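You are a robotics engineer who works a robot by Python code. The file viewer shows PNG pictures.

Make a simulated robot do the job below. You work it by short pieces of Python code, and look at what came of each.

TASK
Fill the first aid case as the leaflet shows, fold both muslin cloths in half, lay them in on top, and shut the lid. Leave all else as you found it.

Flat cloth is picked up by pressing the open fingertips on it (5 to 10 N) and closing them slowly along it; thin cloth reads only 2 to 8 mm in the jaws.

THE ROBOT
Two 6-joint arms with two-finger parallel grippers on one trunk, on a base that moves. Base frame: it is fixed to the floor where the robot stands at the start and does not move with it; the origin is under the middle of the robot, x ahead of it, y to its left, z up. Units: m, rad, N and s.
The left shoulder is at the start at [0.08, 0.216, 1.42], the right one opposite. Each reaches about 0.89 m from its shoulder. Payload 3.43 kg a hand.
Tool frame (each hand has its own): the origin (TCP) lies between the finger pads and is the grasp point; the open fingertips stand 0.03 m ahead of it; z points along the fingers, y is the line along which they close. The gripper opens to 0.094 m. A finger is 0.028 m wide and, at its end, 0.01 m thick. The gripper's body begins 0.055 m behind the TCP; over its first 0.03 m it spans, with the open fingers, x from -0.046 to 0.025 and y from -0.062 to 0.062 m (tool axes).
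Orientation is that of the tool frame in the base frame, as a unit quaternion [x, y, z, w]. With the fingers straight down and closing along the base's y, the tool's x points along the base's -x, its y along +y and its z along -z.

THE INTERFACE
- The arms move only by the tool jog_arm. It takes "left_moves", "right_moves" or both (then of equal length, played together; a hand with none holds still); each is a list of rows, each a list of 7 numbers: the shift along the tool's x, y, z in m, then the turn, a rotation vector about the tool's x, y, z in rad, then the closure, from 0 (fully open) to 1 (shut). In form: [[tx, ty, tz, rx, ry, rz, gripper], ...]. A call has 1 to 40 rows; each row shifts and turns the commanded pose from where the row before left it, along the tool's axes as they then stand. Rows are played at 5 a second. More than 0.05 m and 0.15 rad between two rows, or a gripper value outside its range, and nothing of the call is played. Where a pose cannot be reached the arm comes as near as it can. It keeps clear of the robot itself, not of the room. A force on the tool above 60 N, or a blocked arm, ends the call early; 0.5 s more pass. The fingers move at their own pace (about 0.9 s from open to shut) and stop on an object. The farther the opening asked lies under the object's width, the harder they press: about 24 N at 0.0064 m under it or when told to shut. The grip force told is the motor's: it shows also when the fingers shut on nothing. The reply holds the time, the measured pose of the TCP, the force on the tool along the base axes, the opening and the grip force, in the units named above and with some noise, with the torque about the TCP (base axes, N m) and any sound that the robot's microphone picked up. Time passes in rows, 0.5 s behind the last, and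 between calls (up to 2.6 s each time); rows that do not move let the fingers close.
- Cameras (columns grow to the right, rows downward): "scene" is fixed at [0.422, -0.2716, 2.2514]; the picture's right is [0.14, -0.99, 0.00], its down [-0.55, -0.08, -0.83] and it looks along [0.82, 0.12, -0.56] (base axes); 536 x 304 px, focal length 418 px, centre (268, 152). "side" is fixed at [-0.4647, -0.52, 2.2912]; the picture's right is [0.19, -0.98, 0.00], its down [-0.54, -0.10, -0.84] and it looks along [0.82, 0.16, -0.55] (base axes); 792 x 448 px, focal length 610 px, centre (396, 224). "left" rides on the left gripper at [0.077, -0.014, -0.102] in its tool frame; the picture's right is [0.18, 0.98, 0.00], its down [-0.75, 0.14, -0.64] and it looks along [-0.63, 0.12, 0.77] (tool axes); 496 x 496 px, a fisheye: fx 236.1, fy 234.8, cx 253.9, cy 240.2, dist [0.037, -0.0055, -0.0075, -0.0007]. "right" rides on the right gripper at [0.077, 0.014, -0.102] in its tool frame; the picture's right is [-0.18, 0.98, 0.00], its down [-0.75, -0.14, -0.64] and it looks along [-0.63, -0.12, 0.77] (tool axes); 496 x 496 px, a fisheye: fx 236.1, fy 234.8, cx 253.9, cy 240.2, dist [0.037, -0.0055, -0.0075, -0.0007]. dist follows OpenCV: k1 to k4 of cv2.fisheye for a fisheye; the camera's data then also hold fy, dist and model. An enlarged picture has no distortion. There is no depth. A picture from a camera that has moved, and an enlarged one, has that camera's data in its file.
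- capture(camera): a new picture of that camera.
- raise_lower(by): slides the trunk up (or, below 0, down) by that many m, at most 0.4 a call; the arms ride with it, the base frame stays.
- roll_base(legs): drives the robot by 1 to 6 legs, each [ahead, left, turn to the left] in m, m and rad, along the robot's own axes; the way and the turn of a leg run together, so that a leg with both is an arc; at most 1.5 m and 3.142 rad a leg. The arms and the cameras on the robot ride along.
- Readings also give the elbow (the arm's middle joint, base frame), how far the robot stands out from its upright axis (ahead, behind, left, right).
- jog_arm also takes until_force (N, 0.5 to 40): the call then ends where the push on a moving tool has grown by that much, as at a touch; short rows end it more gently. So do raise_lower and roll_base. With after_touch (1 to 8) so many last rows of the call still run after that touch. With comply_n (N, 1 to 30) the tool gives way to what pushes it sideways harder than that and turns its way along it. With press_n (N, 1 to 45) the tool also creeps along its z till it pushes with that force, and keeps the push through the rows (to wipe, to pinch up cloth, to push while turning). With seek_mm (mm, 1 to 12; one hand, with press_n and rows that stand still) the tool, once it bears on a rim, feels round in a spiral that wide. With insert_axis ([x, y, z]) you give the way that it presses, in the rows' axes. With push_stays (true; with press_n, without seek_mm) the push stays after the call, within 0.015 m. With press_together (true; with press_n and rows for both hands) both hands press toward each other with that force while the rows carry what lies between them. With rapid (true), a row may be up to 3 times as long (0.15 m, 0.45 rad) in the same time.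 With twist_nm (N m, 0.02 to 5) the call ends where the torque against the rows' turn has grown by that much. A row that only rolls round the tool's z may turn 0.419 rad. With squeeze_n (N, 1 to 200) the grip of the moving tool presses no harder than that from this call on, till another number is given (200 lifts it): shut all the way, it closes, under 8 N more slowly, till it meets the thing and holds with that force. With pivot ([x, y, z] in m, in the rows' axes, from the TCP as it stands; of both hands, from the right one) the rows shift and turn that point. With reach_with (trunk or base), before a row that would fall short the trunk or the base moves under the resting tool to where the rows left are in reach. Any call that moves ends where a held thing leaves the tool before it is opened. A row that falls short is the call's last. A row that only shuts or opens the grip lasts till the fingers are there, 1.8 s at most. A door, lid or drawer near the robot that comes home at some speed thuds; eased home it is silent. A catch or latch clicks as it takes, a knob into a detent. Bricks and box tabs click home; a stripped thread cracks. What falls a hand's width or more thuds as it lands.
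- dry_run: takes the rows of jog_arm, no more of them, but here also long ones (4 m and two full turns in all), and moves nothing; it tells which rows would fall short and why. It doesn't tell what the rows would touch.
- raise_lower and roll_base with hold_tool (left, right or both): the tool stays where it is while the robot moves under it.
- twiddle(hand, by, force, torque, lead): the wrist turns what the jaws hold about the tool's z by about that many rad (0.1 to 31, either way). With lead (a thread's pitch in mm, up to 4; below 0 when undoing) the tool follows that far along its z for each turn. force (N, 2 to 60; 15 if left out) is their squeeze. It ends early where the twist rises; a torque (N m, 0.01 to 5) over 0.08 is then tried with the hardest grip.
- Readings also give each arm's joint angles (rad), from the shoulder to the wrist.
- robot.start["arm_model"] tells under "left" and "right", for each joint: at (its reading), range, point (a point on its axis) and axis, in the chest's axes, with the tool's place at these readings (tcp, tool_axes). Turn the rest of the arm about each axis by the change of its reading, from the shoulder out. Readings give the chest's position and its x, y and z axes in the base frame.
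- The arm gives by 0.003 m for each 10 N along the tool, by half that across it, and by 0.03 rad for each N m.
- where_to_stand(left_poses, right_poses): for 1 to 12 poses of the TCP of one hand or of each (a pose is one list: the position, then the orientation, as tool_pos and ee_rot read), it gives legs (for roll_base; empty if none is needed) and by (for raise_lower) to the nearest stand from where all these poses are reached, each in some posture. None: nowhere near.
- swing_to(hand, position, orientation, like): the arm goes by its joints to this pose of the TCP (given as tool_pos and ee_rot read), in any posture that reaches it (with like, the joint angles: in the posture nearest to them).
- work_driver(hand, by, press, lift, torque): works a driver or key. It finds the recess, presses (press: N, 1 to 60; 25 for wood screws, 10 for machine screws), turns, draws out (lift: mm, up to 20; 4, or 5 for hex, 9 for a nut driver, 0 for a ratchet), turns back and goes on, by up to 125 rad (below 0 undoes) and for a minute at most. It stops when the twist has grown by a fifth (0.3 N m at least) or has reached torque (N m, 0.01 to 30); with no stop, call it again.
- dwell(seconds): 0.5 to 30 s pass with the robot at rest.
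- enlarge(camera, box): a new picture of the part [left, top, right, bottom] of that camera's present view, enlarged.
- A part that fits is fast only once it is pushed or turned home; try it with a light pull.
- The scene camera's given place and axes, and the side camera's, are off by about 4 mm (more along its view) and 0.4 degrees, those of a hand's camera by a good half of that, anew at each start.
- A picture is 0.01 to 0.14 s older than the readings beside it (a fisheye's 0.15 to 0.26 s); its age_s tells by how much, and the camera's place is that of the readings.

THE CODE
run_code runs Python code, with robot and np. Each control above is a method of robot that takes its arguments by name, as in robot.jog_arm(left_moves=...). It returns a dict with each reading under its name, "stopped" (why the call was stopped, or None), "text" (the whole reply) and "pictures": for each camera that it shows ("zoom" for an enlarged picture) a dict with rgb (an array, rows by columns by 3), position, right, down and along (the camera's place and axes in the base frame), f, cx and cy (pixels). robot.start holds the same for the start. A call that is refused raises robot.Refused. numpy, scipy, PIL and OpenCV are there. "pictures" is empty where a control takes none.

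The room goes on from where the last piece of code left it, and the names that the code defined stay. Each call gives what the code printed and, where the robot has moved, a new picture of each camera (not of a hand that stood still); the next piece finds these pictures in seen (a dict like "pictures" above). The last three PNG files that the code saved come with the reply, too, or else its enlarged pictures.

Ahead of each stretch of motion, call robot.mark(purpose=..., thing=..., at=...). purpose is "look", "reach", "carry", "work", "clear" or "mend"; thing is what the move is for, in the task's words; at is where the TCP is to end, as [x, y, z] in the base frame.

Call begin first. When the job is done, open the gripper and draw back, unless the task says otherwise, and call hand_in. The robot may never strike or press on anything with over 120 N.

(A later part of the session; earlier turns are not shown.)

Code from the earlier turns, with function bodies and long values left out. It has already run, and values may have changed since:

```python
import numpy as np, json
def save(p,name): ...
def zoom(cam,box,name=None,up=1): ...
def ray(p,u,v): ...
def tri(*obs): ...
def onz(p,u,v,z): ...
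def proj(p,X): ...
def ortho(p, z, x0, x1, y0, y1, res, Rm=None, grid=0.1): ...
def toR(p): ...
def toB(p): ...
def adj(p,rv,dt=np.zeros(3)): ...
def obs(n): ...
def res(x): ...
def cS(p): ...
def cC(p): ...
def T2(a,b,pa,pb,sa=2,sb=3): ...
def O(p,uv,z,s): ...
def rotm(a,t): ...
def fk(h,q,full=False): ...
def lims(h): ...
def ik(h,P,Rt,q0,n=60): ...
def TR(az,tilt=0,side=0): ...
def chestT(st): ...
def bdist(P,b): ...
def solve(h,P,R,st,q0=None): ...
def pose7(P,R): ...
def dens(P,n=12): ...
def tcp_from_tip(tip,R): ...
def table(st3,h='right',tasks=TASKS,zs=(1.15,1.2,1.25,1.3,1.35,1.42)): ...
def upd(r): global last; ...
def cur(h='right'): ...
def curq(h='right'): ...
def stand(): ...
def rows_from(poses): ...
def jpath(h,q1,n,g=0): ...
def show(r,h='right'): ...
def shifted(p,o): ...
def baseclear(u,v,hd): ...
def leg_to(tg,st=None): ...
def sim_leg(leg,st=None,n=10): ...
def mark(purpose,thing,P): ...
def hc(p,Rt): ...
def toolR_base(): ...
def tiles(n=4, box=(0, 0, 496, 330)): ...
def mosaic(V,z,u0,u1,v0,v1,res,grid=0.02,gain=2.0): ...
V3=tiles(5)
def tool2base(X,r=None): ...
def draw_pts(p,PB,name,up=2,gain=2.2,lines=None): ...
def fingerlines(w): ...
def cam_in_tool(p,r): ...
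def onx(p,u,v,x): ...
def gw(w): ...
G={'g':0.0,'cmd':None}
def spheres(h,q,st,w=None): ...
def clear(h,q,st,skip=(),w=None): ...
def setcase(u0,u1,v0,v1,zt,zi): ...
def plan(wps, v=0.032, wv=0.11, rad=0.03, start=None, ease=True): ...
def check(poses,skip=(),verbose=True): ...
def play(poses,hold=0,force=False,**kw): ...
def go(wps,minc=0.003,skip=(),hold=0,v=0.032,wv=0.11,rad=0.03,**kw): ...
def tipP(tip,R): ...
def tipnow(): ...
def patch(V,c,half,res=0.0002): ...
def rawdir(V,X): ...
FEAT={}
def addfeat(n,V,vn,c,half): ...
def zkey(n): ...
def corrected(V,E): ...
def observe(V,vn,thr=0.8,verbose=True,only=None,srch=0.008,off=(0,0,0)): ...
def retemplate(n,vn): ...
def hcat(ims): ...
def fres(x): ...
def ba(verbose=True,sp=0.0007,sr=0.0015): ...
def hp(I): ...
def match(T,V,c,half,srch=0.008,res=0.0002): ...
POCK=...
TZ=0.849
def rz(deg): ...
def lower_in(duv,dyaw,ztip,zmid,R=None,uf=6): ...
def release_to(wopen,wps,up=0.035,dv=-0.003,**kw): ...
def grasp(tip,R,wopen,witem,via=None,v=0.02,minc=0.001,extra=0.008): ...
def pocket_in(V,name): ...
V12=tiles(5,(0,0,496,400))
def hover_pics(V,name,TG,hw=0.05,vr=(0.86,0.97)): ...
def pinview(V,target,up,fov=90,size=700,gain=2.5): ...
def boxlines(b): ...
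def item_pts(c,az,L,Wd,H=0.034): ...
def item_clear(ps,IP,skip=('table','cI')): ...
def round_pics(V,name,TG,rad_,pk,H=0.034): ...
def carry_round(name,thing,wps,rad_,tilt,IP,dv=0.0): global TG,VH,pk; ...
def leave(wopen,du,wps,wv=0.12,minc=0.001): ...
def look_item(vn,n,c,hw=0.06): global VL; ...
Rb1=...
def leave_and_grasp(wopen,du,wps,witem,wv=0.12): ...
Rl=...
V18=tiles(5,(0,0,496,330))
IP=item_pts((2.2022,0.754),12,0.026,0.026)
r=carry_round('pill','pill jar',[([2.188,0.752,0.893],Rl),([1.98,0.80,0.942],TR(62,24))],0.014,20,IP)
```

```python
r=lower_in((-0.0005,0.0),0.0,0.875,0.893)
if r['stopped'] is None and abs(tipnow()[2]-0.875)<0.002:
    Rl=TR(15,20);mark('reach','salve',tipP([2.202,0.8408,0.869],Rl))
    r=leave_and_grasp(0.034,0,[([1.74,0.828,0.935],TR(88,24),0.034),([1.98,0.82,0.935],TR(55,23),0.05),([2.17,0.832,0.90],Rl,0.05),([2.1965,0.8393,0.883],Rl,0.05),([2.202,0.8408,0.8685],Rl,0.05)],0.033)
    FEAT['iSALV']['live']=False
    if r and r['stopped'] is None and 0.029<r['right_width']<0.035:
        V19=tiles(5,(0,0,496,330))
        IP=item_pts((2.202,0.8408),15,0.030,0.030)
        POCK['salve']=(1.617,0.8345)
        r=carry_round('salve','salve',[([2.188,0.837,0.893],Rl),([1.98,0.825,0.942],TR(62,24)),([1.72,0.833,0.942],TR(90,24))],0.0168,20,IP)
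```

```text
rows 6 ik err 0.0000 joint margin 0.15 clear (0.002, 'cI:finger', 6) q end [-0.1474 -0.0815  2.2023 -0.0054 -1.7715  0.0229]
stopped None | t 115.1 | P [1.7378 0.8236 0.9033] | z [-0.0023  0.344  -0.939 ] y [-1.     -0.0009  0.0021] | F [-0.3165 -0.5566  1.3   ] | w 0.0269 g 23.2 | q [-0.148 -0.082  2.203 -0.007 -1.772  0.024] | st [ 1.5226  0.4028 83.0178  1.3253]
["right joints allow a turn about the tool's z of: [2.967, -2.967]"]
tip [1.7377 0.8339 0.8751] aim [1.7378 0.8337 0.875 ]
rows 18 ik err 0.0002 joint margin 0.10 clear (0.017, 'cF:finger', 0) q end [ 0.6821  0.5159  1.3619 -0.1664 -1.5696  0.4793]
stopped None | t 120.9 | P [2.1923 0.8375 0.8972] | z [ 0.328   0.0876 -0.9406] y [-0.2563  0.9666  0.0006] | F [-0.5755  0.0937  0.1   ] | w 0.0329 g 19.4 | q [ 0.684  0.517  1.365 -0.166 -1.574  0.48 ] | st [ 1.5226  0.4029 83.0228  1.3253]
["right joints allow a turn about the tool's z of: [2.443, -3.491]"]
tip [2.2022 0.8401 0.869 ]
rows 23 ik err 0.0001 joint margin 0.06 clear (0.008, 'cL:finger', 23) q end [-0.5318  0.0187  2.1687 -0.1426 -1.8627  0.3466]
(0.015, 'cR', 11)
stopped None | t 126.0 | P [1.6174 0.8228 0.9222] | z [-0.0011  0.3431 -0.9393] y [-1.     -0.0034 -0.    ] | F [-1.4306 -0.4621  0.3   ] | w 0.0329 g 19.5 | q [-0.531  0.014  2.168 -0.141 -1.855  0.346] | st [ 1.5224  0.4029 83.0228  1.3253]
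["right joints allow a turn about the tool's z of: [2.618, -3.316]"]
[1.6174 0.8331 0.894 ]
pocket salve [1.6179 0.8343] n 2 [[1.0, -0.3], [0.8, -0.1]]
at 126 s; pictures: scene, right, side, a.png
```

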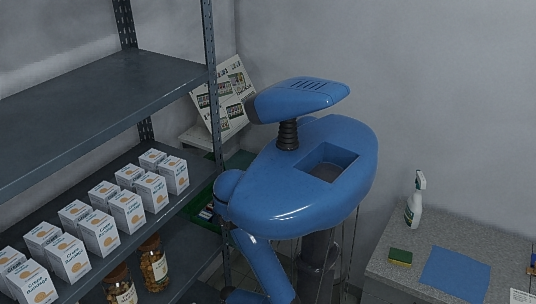

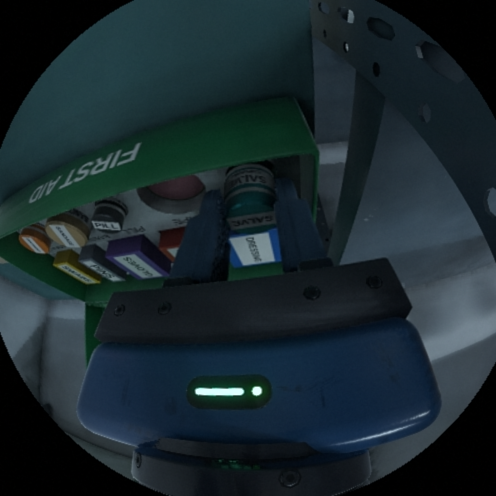

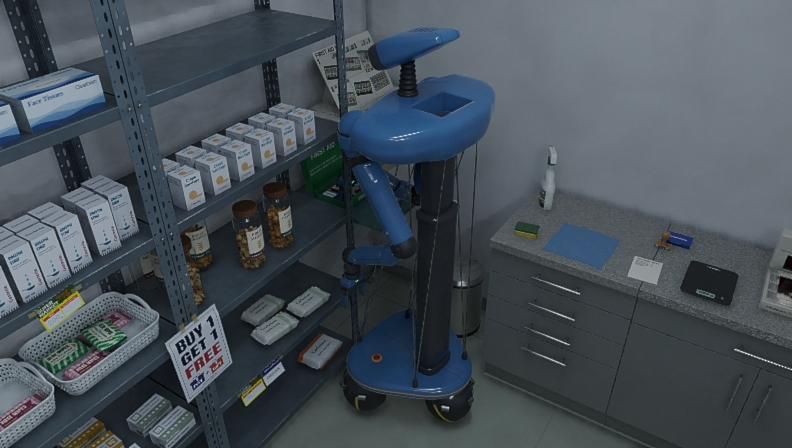

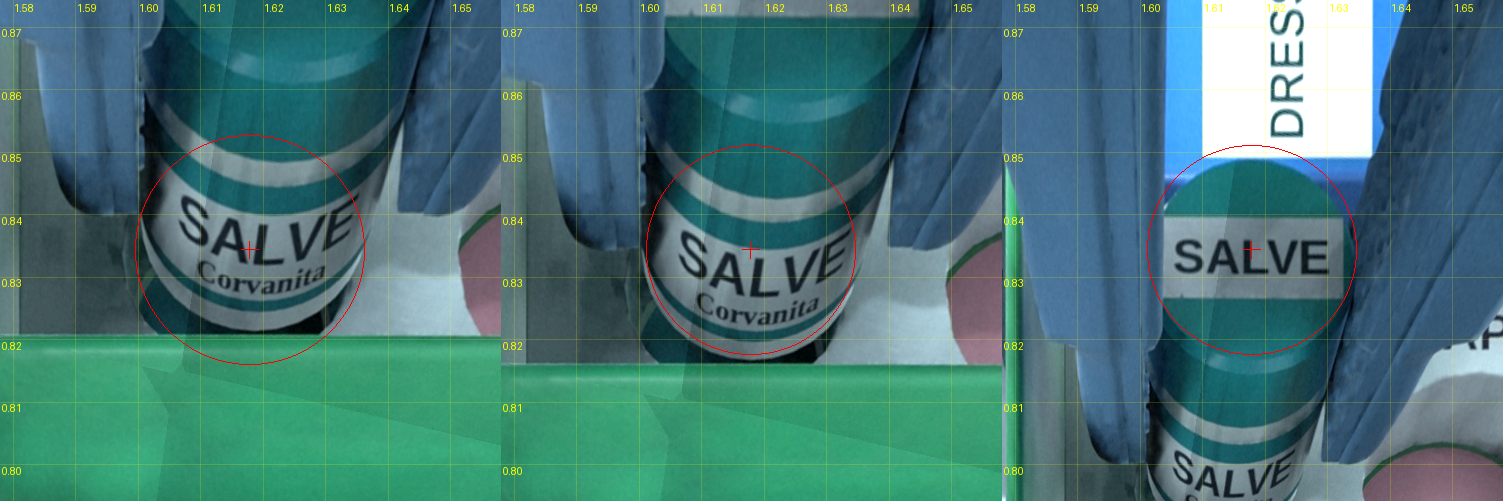

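```python
r=lower_in((0.0,0.001),-0.2,0.875,0.891)
if r['stopped'] is None and abs(tipnow()[2]-0.875)<0.002:
    mark('clear','salve',cur()[0]+[0,0,0.095])
    P,R=cur();g1=gw(0.0378);G['held']=0
    play([(P,R,G['g']),(P+[0.0006,0,0],R,g1),(P+[0.0008,0,0.004],R,g1)])
    r=robot.raise_lower(by=0.095);show(r);print(tipnow())
```

```text
rows 5 ik err 0.0000 joint margin 0.15 clear (0.002, 'cL:finger', 2) q end [-0.5298 -0.0094  2.125  -0.1398 -1.7902  0.3552]
stopped None | t 127.6 | P [1.6173 0.8238 0.9036] | z [-0.0011  0.3431 -0.9393] y [-1.     -0.0034 -0.    ] | F [-1.3368  0.1134  1.2   ] | w 0.0329 g 19.2 | q [-0.531 -0.009  2.128 -0.14  -1.792  0.354] | st [ 1.5225  0.4029 83.0178  1.3253]
["right joints allow a turn about the tool's z of: [2.618, -3.316]"]
tip [1.6172 0.8341 0.8754] aim [1.6174 0.8341 0.875 ]
stopped None | t 129.1 | P [1.6182 0.8236 0.9076] | z [-0.0011  0.3431 -0.9393] y [-1.     -0.0034 -0.    ] | F [-1.2628 -0.0724 -0.8   ] | w 0.0379 g 0.0 | q [-0.527 -0.005  2.136 -0.14  -1.806  0.349] | st [ 1.5225  0.4029 83.0178  1.3253]
["right joints allow a turn about the tool's z of: [2.618, -3.316]"]
stopped None | t 130.8 | P [1.618  0.824  1.0019] | z [-0.0011  0.3431 -0.9393] y [-1.     -0.0034 -0.    ] | F [-1.2809  0.2433  0.2   ] | w 0.0379 g 0.0 | q [-0.527 -0.003  2.136 -0.14  -1.808  0.349] | st [ 1.5225  0.403  83.0178  1.4192]
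[1.618  0.8343 0.9737]
at 131 s; pictures: scene, right, left, side
```

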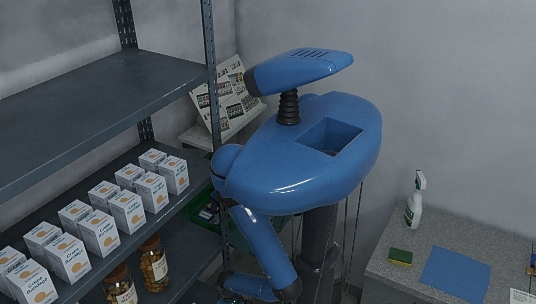

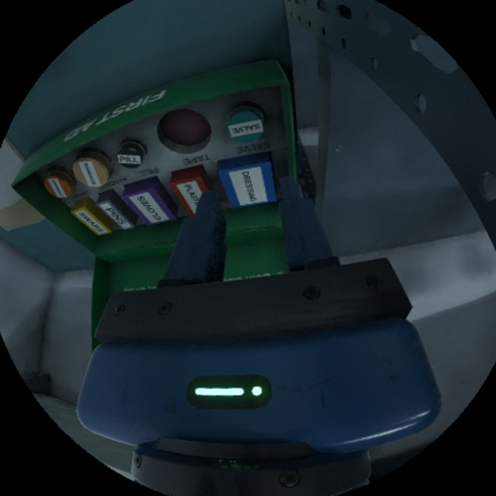

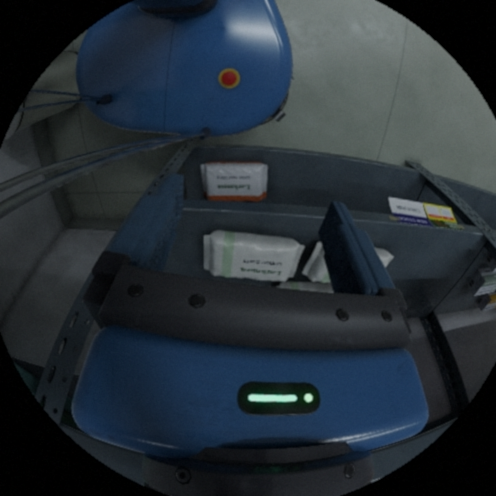

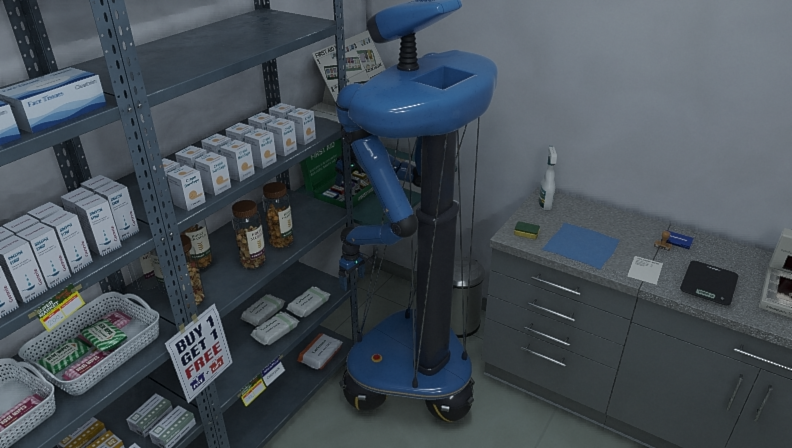

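```python
Rt_=TR(85,12);mark('reach','tape',tipP([1.8045,0.667,0.869],Rt_))
ps=plan([(tipP([1.78,0.69,0.945],Rt_),Rt_,gw(0.068)),(tipP([1.8043,0.667,0.90],Rt_),Rt_,gw(0.068)),(tipP([1.8045,0.667,0.8685],Rt_),Rt_,gw(0.068))],v=0.028);e,w=check(ps)
d=robot.dry_run(right_moves=rows_from(ps));print(d['text'])
if e<0.002 and w[0]>0.005 and 'every row' in d['text']:
    ps+=[ps[-1],(ps[-1][0],ps[-1][1],gw(0.043))];r=play(ps,hold=1);G['held']=r['right_width'];FEAT['iTAPE']['live']=False;print(tipnow())
    if r['stopped'] is None and 0.046<r['right_width']<0.053:
        IP=item_pts((1.8045,0.667),85,0.047,0.047)
        r=carry_round('tape','tape',[([1.80,0.675,0.942],TR(86,13))],0.0257,12,IP)
```

```text
rows 13 ik err 0.0002 joint margin 0.15 clear (0.023, 'rack:hand', 0) q end [ 0.199  -0.5214  2.2446  0.0481 -1.5196 -0.2312]
every row is in reach
stopped None | t 135.6 | P [1.8033 0.6593 0.8992] | z [ 0.0191  0.2018 -0.9792] y [-0.9958  0.0916 -0.0006] | F [-0.7597  1.0967  0.4   ] | w 0.0475 g 14.2 | q [ 0.195 -0.524  2.251  0.044 -1.527 -0.223] | st [ 1.5225  0.4028 83.0178  1.4192]
["right joints allow a turn about the tool's z of: [3.142, -2.793]"]
[1.8039 0.6654 0.8698]
rows 12 ik err 0.0001 joint margin 0.14 clear (0.025, 'cF:finger', 12) q end [-0.3234 -0.0351  1.9468 -0.0419 -1.7065  0.1916]
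(0.0165, 'cF', 9)
stopped None | t 138.5 | P [1.6787 0.8276 0.9271] | z [-0.0013  0.2101 -0.9777] y [-1.      0.0028  0.002 ] | F [-0.8164  0.4283  1.4   ] | w 0.0475 g 13.9 | q [-0.325 -0.037  1.95  -0.042 -1.707  0.195] | st [ 1.5223  0.403  83.0178  1.4192]
["right joints allow a turn about the tool's z of: [2.793, -3.142]"]
[1.6787 0.8339 0.8978]
pocket tape [1.6801 0.8344] n 2 [[1.0, -0.1], [1.3, -0.3]]
at 139 s; pictures: scene, right, side, a.png
```

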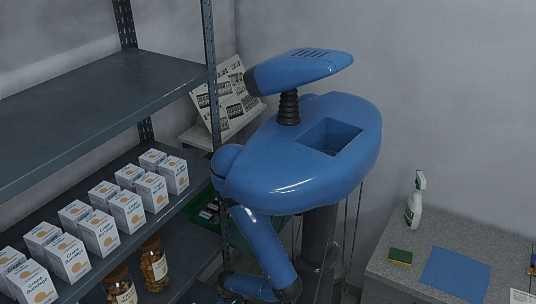

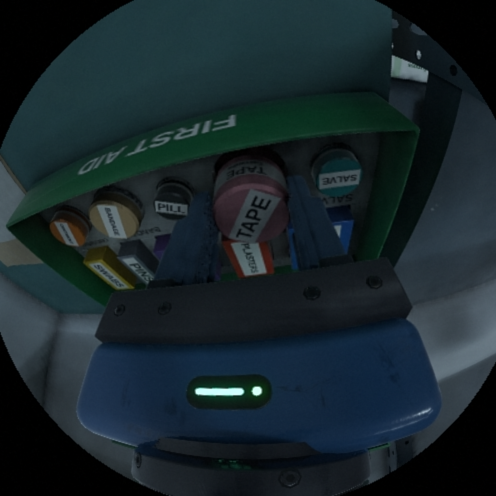

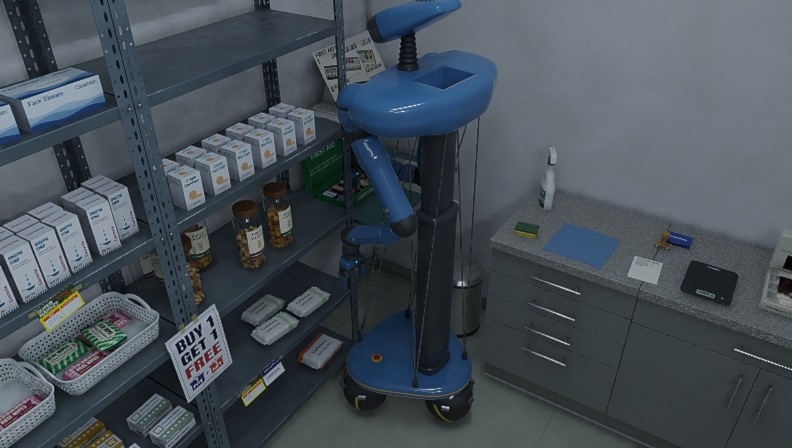

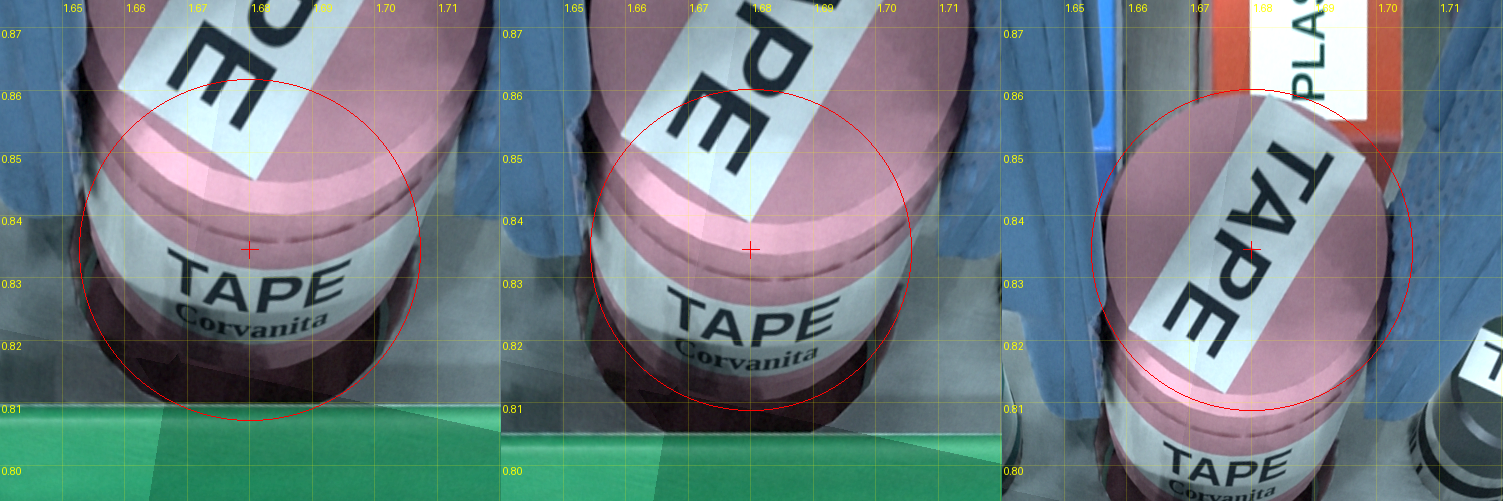

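```python
r=lower_in((0.0,-0.0012),0.0,0.8735,0.892)
ZC=TZ+0.002
mosaic(V3c:=corrected(V3,ba(False)['V3']),ZC,1.86,2.26,0.53,0.95,0.0004,grid=0.02,gain=1.6).save('a.png')
mosaic(V12,ZC,1.86,2.26,0.53,0.95,0.0004,grid=0.02,gain=1.6).save('b.png')
mosaic(V18,ZC,1.86,2.26,0.53,0.95,0.0004,grid=0.02,gain=1.6).save('c.png')
```

```text
rows 7 ik err 0.0000 joint margin 0.30 clear (0.002, 'cI:finger', 7) q end [-0.324  -0.0519  1.8882 -0.0409 -1.6287  0.1984]
stopped None | t 140.3 | P [1.6788 0.8261 0.9033] | z [-0.0013  0.2101 -0.9777] y [-1.      0.0028  0.002 ] | F [ 0.185  -0.4645  0.9   ] | w 0.0475 g 14.4 | q [-0.325 -0.052  1.89  -0.042 -1.63   0.199] | st [ 1.5225  0.4027 83.0178  1.4193]
["right joints allow a turn about the tool's z of: [2.793, -3.142]"]
tip [1.6788 0.8324 0.874 ] aim [1.6787 0.8327 0.8735]
at 140 s; pictures: scene, right, side, a.png, b.png, c.png
```

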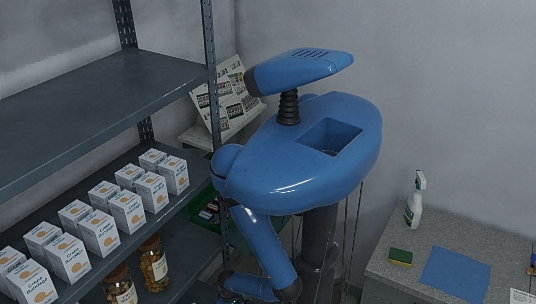

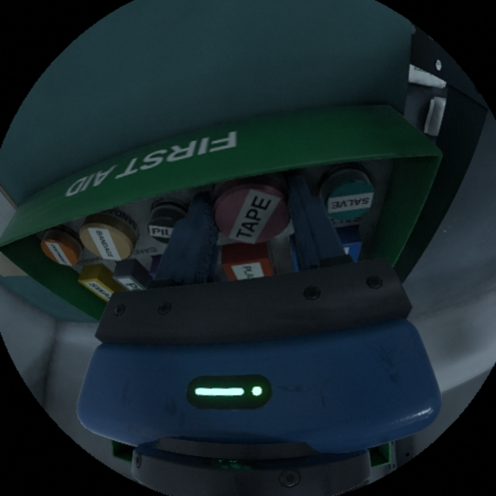

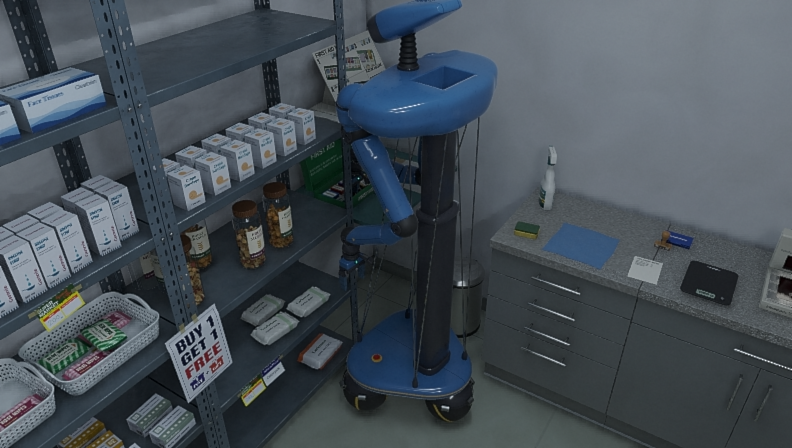

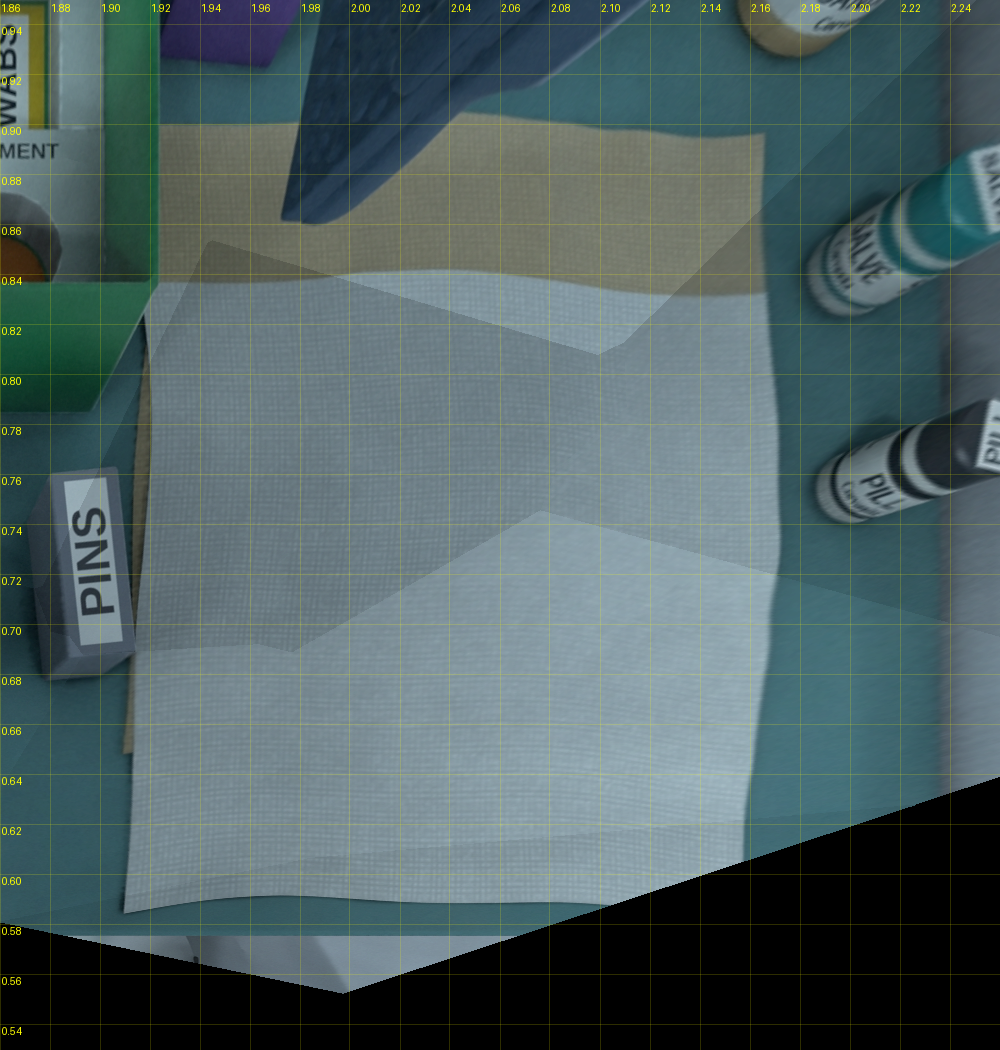

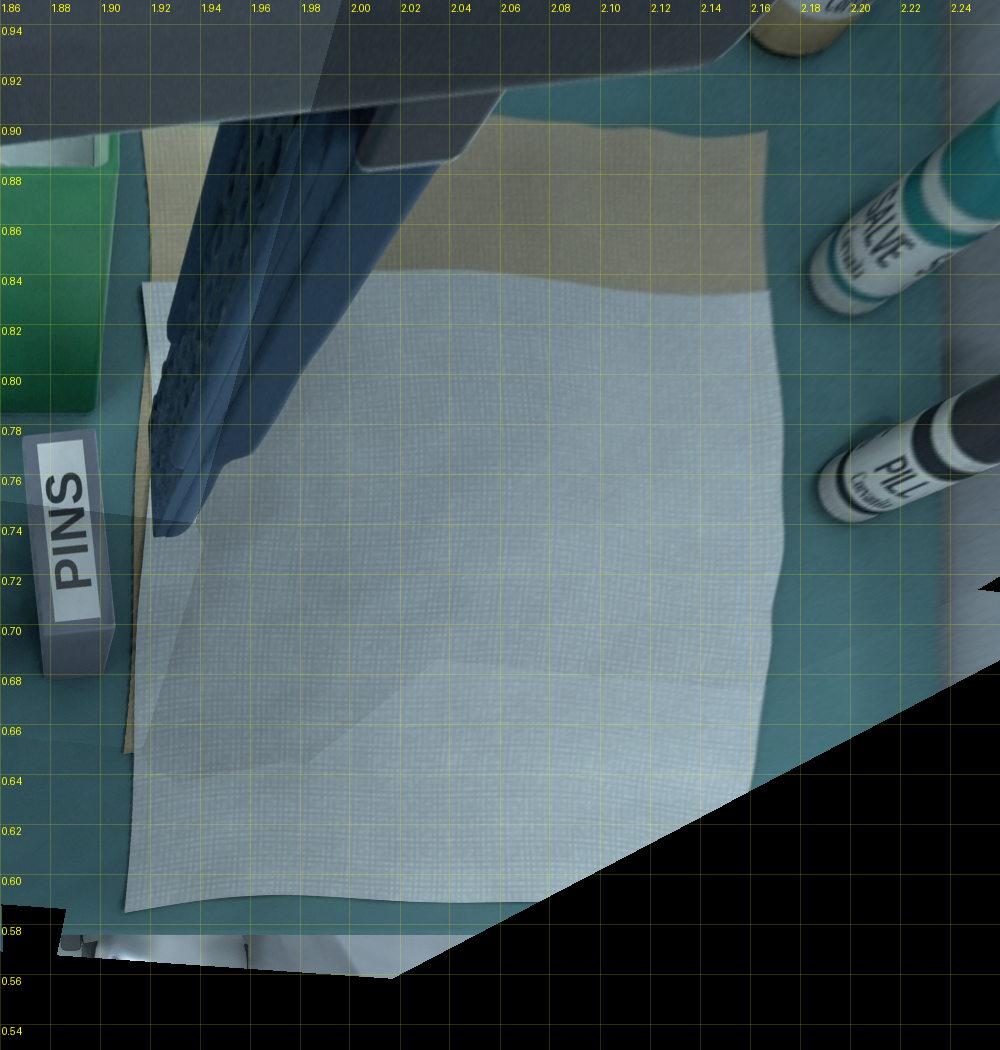

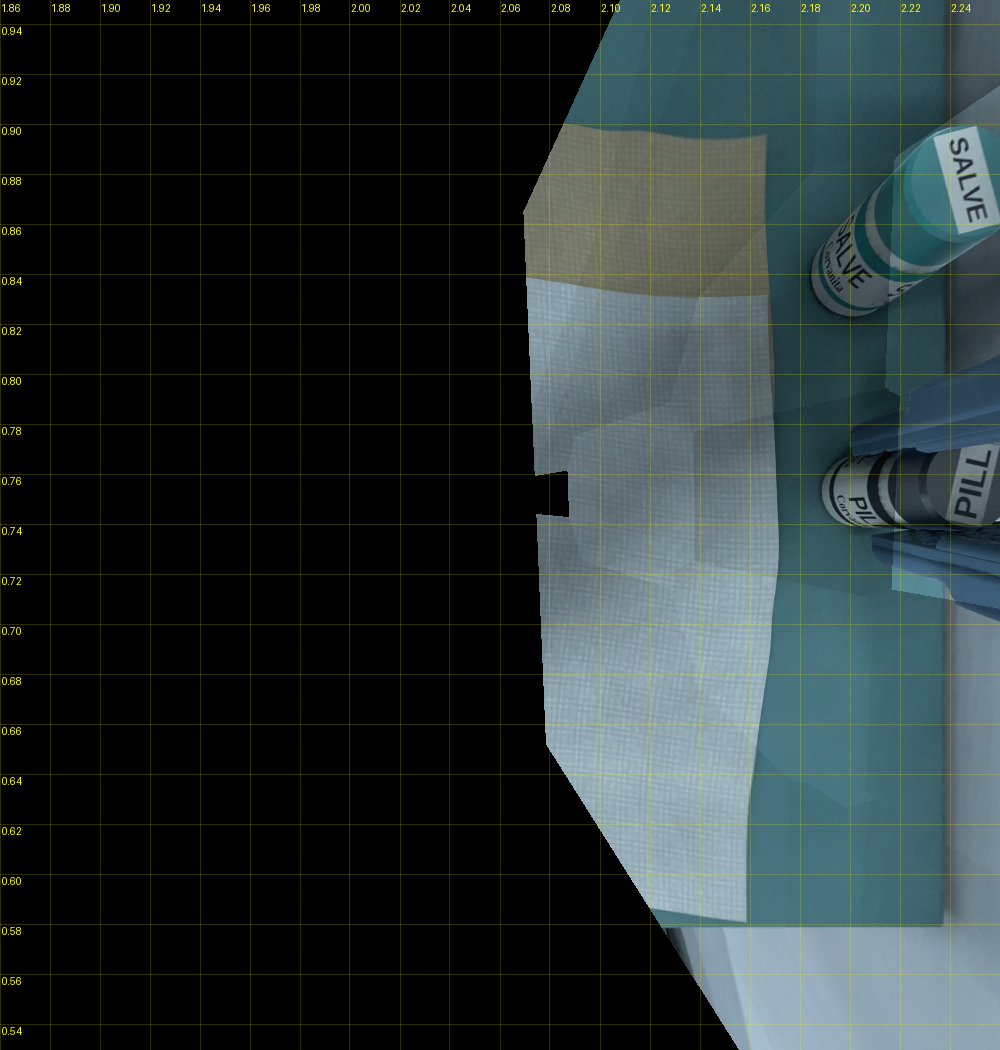

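```python
Rc0=TR(0,0);mark('reach','white muslin cloth',tipP([2.035,0.611,0.851],Rc0))
r=leave(0.056,0,[([1.685,0.825,0.935],TR(88,13),0.056),([1.88,0.72,0.94],TR(50,10),0.05),([2.03,0.615,0.90],TR(3,1),0.037),([2.035,0.611,0.862],Rc0,0.037)],wv=0.13)
V20=tiles(5,(0,0,496,400))
mosaic(V20,ZC,1.90,2.20,0.55,0.85,0.0003,grid=0.02,gain=1.6).save('a.png')
```

```text
rows 18 ik err 0.0001 joint margin 0.09 clear (0.019, 'cF:finger', 0) q end [ 0.9552 -0.0718  1.8891 -0.0002 -1.8174  0.4937]
stopped None | t 145.3 | P [2.0354 0.6118 0.8933] | z [ 0.0082 -0.0005 -1.    ] y [-0.0007  1.     -0.0005] | F [ 0.7235 -0.4653  0.9   ] | w 0.0358 g 0.0 | q [ 0.951 -0.075  1.897 -0.005 -1.815  0.496] | st [ 1.5227  0.4028 83.0178  1.4192]
["right joints allow a turn about the tool's z of: [2.443, -3.491]"]
at 145 s; pictures: scene, right, side, a.png
```

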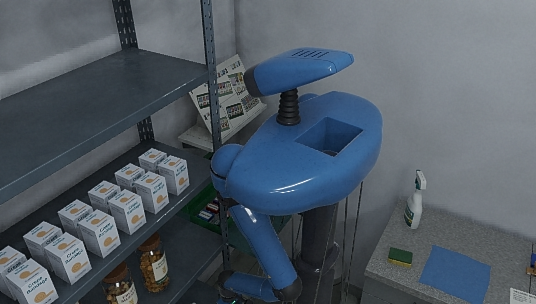

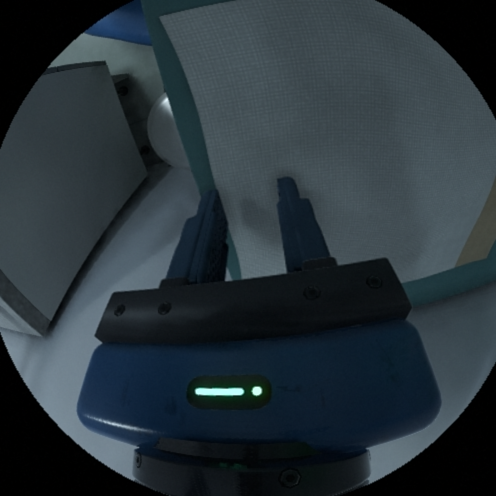

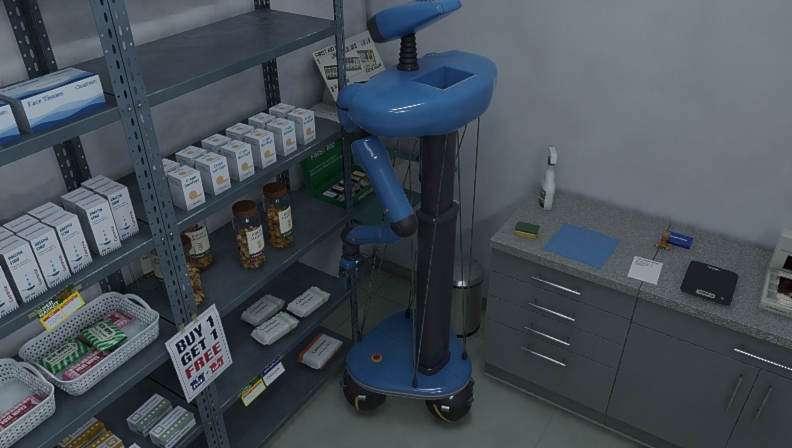

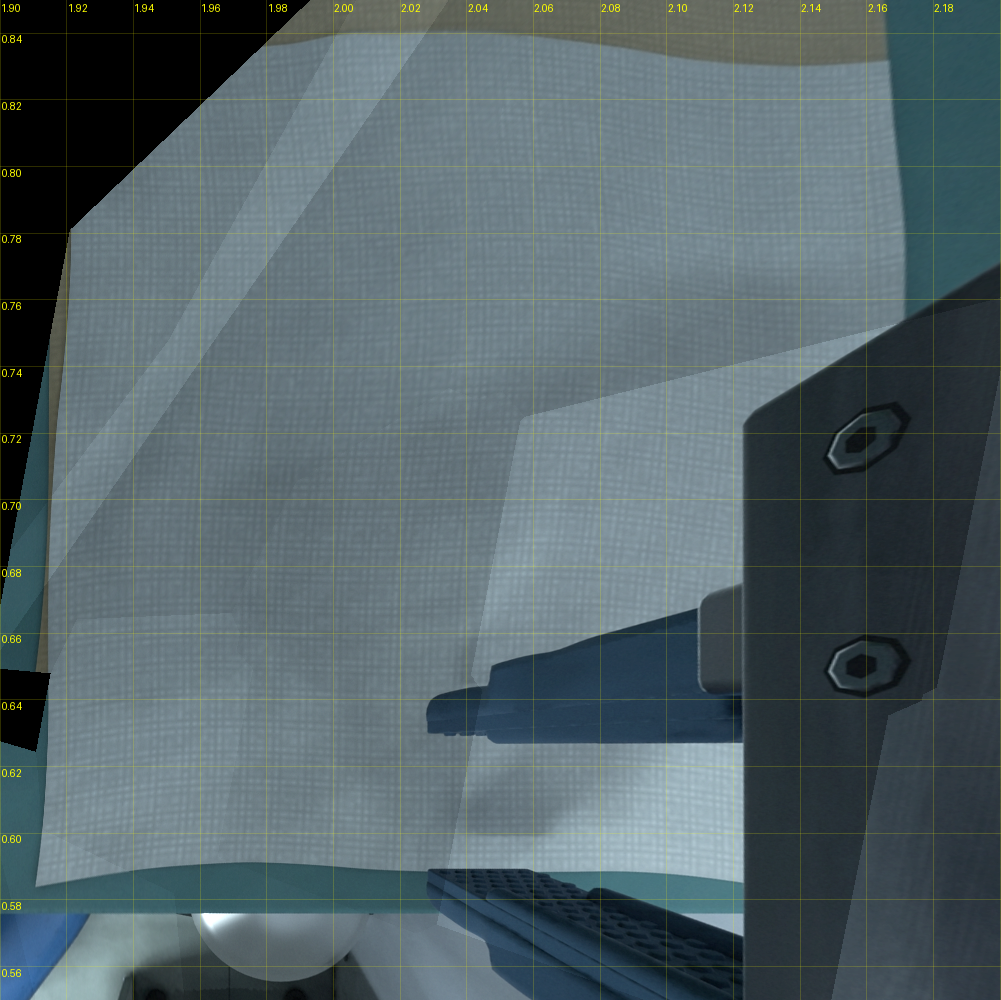

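```python
def touch_down(ztgt=0.846,uf=5):
    t0=tipnow();R=cur()[1];ps=plan([(tipP([t0[0],t0[1],ztgt],R),R,G['g'])],v=0.003,ease=False);r=play(ps,until_force=uf);print('tip',tipnow());return r
def pinch(n=7,steps=7):
    g0=G['g'];rows=[[0,0,0,0,0,0,g0]]*2+[[0,0,0,0,0,0,float(g)] for g in np.linspace(g0,1,steps+1)[1:]]+[[0,0,0,0,0,0,1.0]]*2
    r=robot.jog_arm(right_moves=rows,press_n=n);G['g']=1.0;G['held']=0;show(r);print('tip',tipnow());return r
mark('work','white muslin cloth',tipP([2.035,0.611,0.851],Rc0))
touch_down();r=pinch()
z=zoom('right',[150,90,370,310]);draw_pts(z,None,'a.png',gain=2)
```

```text
stopped stopped in row 6 (right hand): the force on the tool changed by as much as was asked; the commanded pose now lies on the row's line, as far along as the tool got | t 147.0 | P [2.0354 0.6119 0.8816] | z [ 0.0082 -0.0004 -1.    ] y [-0.0026  1.     -0.0005] | F [-0.3527  0.0748  2.3   ] | w 0.0358 g 0.1 | q [ 0.951 -0.077  1.862 -0.005 -1.778  0.494] | st [ 1.5224  0.4028 83.0178  1.4192]
["right joints allow a turn about the tool's z of: [2.443, -3.491]", "stopped in row 6 (right hand): the force on the tool changed by as much as was asked; the commanded pose now lies on the row's line, as far along as the tool got"]
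tip [2.0357 0.6119 0.8516]
stopped None | t 150.6 | P [2.0358 0.6119 0.8815] | z [ 0.0106 -0.002  -0.9999] y [-0.0026  1.     -0.0021] | F [-0.7038  1.2267  7.6   ] | w 0.0019 g 23.6 | q [ 0.951 -0.075  1.859 -0.005 -1.777  0.494] | st [ 1.5216  0.4024 83.0178  1.4192]
["right joints allow a turn about the tool's z of: [2.443, -3.491]"]
tip [2.0361 0.6119 0.8515]
at 151 s; pictures: scene, right, side, a.png
```

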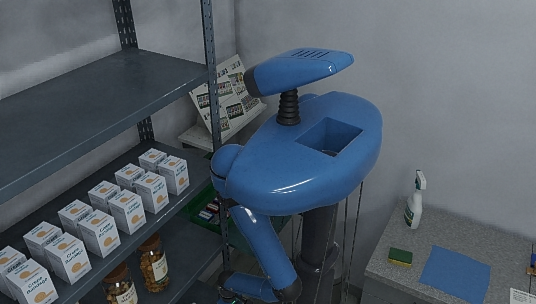

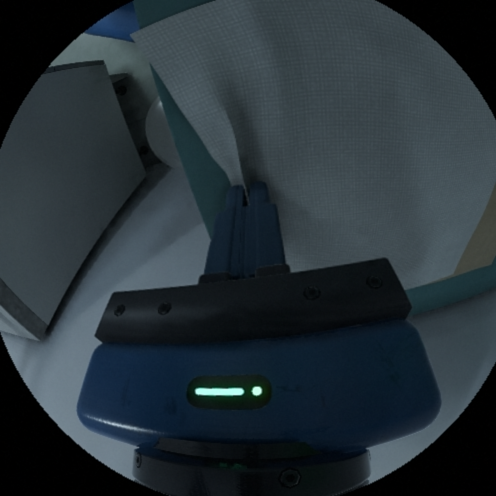

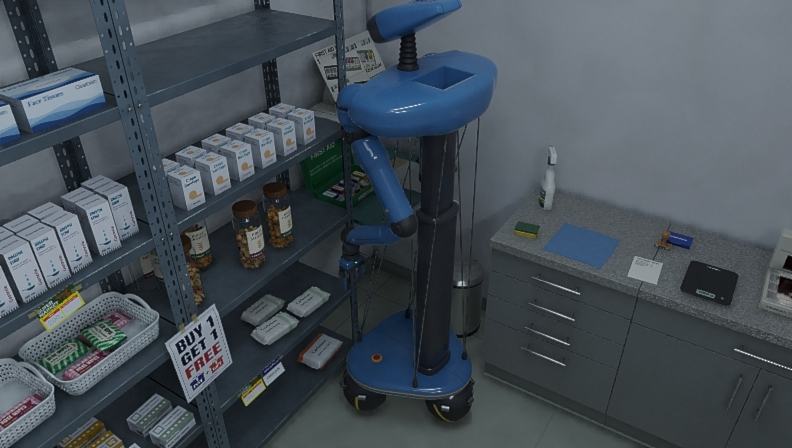

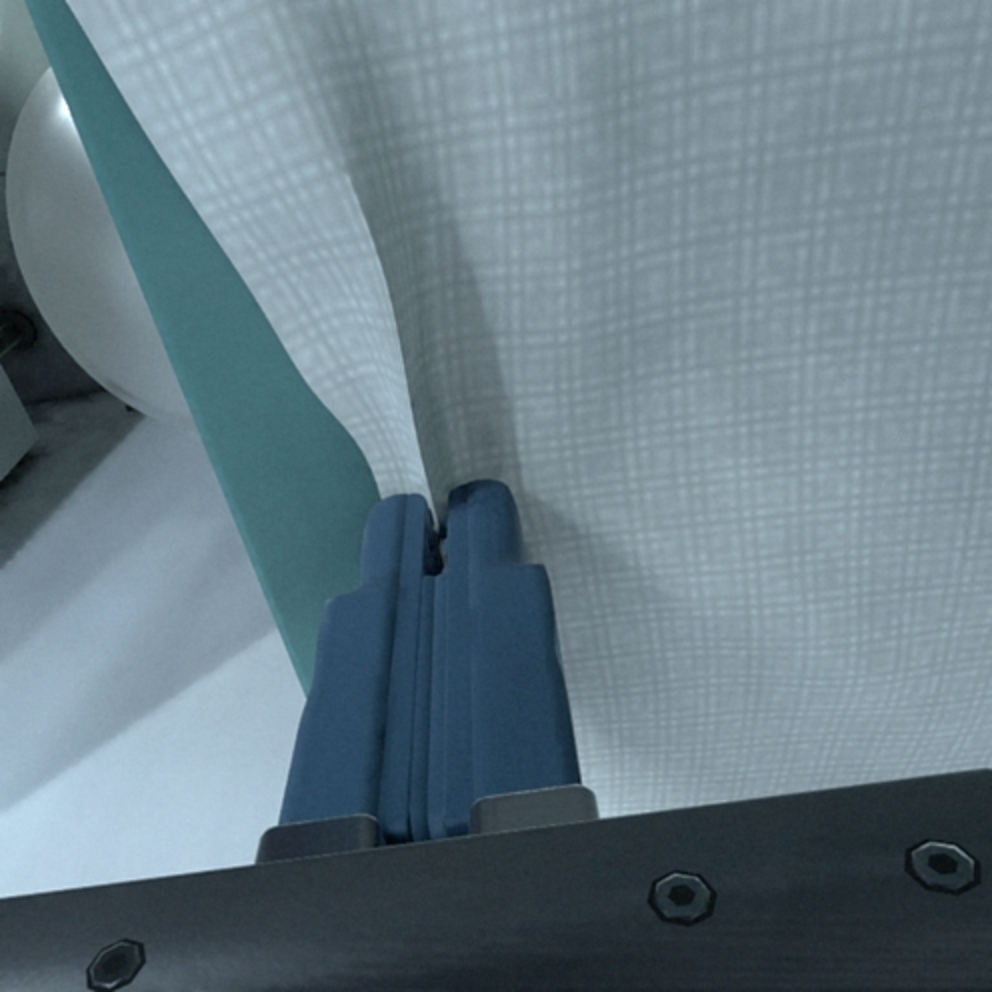

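```python
mark('work','white muslin cloth',tipP([2.038,0.78,0.865],Rc0))
Ra=TR(0,4,3)
print(Ra[:,2])
r=go([(tipP([2.036,0.618,0.895],Rc0),Rc0,1.0),(tipP([2.037,0.65,0.932],Rc0),Rc0,1.0),(tipP([2.038,0.69,0.942],Rc0),Rc0,1.0)],v=0.016,hold=2,rad=0.03)
V21=tiles(4,(0,0,496,400))
pv=pinview(V21,tipnow()+[-0.04,0.02,-0.06],[1,0,0],125,900);draw_pts(pv,None,'a.png',up=1,gain=2)
zoom('side',[375,140,465,215],'b.png',1.3)
```

```text
[ 0.0698  0.0522 -0.9962]
rows 11 ik err 0.0160 joint margin 0.00 clear (0.087, 'table:hand', 0) q end [ 0.7731  0.1097  1.9413 -0.0002 -2.0071  0.6757]
NOT PLAYED
at 151 s; pictures: a.png, b.png
```

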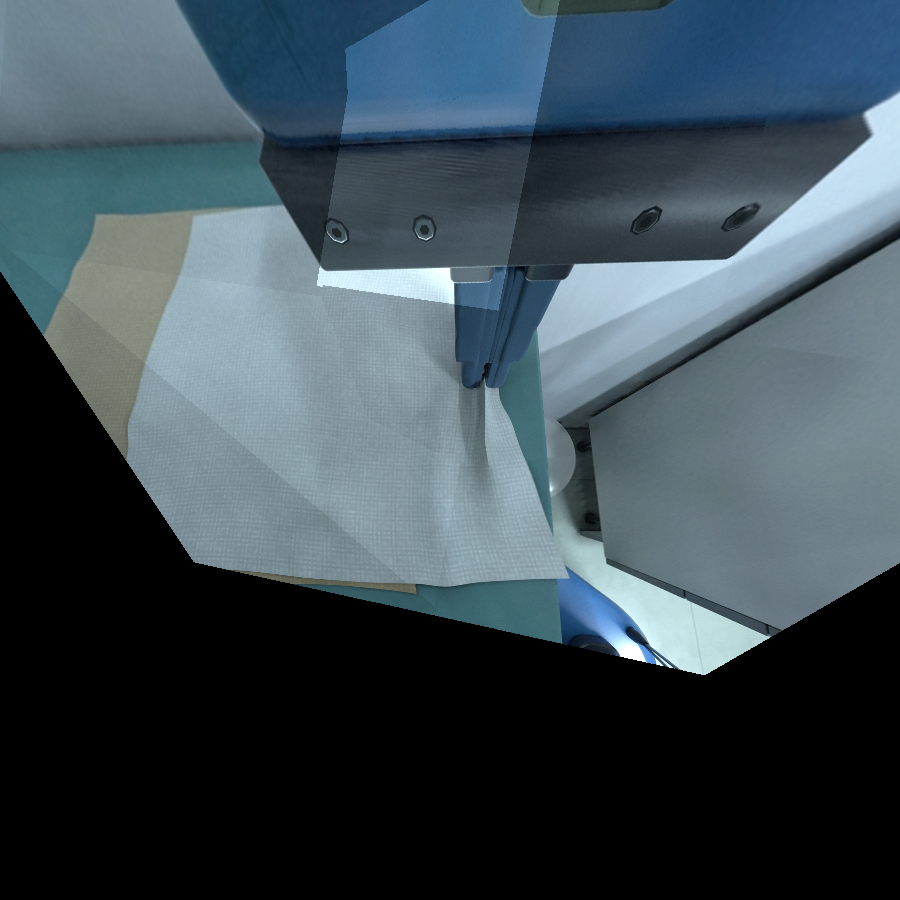

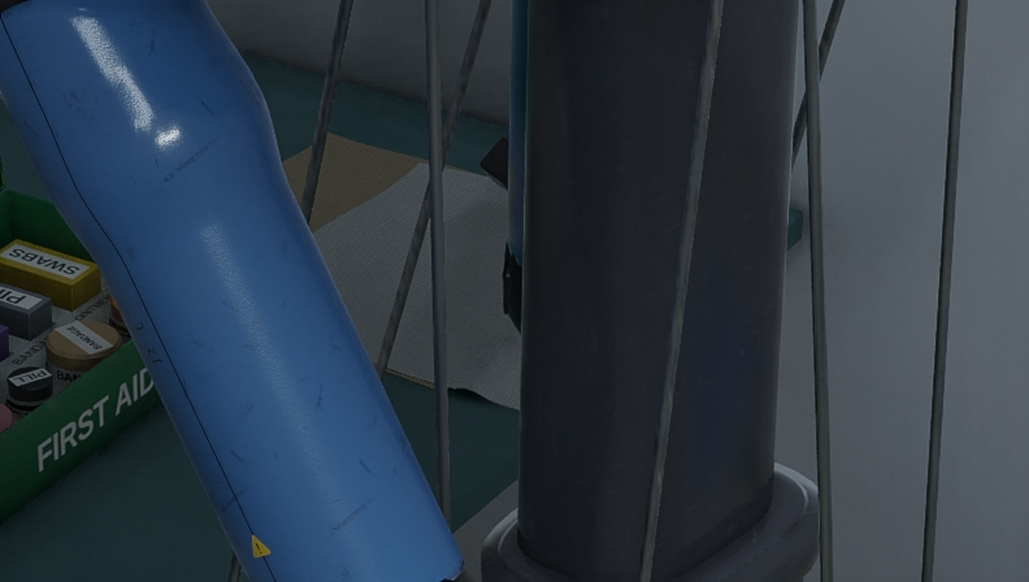

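```python
r=go([(tipP([2.036,0.614,0.875],Rc0),Rc0,1.0),(tipP([2.036,0.625,0.90],Rc0),Rc0,1.0)],v=0.016,rad=0.02)
r=robot.raise_lower(by=0.08,hold_tool='right');show(r)
r=go([(tipP([2.037,0.655,0.934],Rc0),Rc0,1.0),(tipP([2.038,0.69,0.942],Rc0),Rc0,1.0)],v=0.016,hold=2,rad=0.03)
V21=tiles(4,(0,0,496,400))
pv=pinview(V21,tipnow()+[-0.02,0.0,-0.06],[1,0,0],120,900);draw_pts(pv,None,'a.png',up=1,gain=2)
zoom('side',[375,140,465,215],'b.png',1.3)
```

```text
rows 6 ik err 0.0001 joint margin 0.07 clear (0.087, 'table:hand', 0) q end [ 0.9206 -0.0281  1.9642 -0.0003 -1.9361  0.5282]
stopped None | t 152.0 | P [2.0362 0.6251 0.9278] | z [-0.0023  0.0016 -1.    ] y [-0.0026  1.      0.0016] | F [-1.077   0.0016 -0.8   ] | w 0.0019 g 23.6 | q [ 0.922 -0.031  1.962  0.002 -1.93   0.525] | st [ 1.5225  0.4028 83.0178  1.4192]
["right joints allow a turn about the tool's z of: [2.443, -3.491]"]
stopped None | t 153.7 | P [2.0366 0.6254 0.9265] | z [-0.0043  0.0012 -1.    ] y [-0.0026  1.      0.0012] | F [-0.818  -0.6487 -0.2   ] | w 0.0019 g 24.0 | q [ 0.922 -0.056  1.73   0.003 -1.676  0.525] | st [ 1.5225  0.4027 83.0178  1.4995]
rows 8 ik err 0.0002 joint margin 0.20 clear (0.132, 'table:hand', 0) q end [ 0.772   0.0546  1.7486 -0.0002 -1.8032  0.6768]
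stopped None | t 155.9 | P [2.0387 0.6895 0.9727] | z [-0.002  -0.0004 -1.    ] y [ 0.0052  1.     -0.0004] | F [-0.7251 -0.6117 -1.3   ] | w 0.0019 g 23.8 | q [ 0.775  0.056  1.752  0.002 -1.808  0.679] | st [ 1.5226  0.4027 83.0178  1.4991]
["right joints allow a turn about the tool's z of: [2.269, -3.665]"]
at 156 s; pictures: scene, right, left, side, a.png, b.png
```

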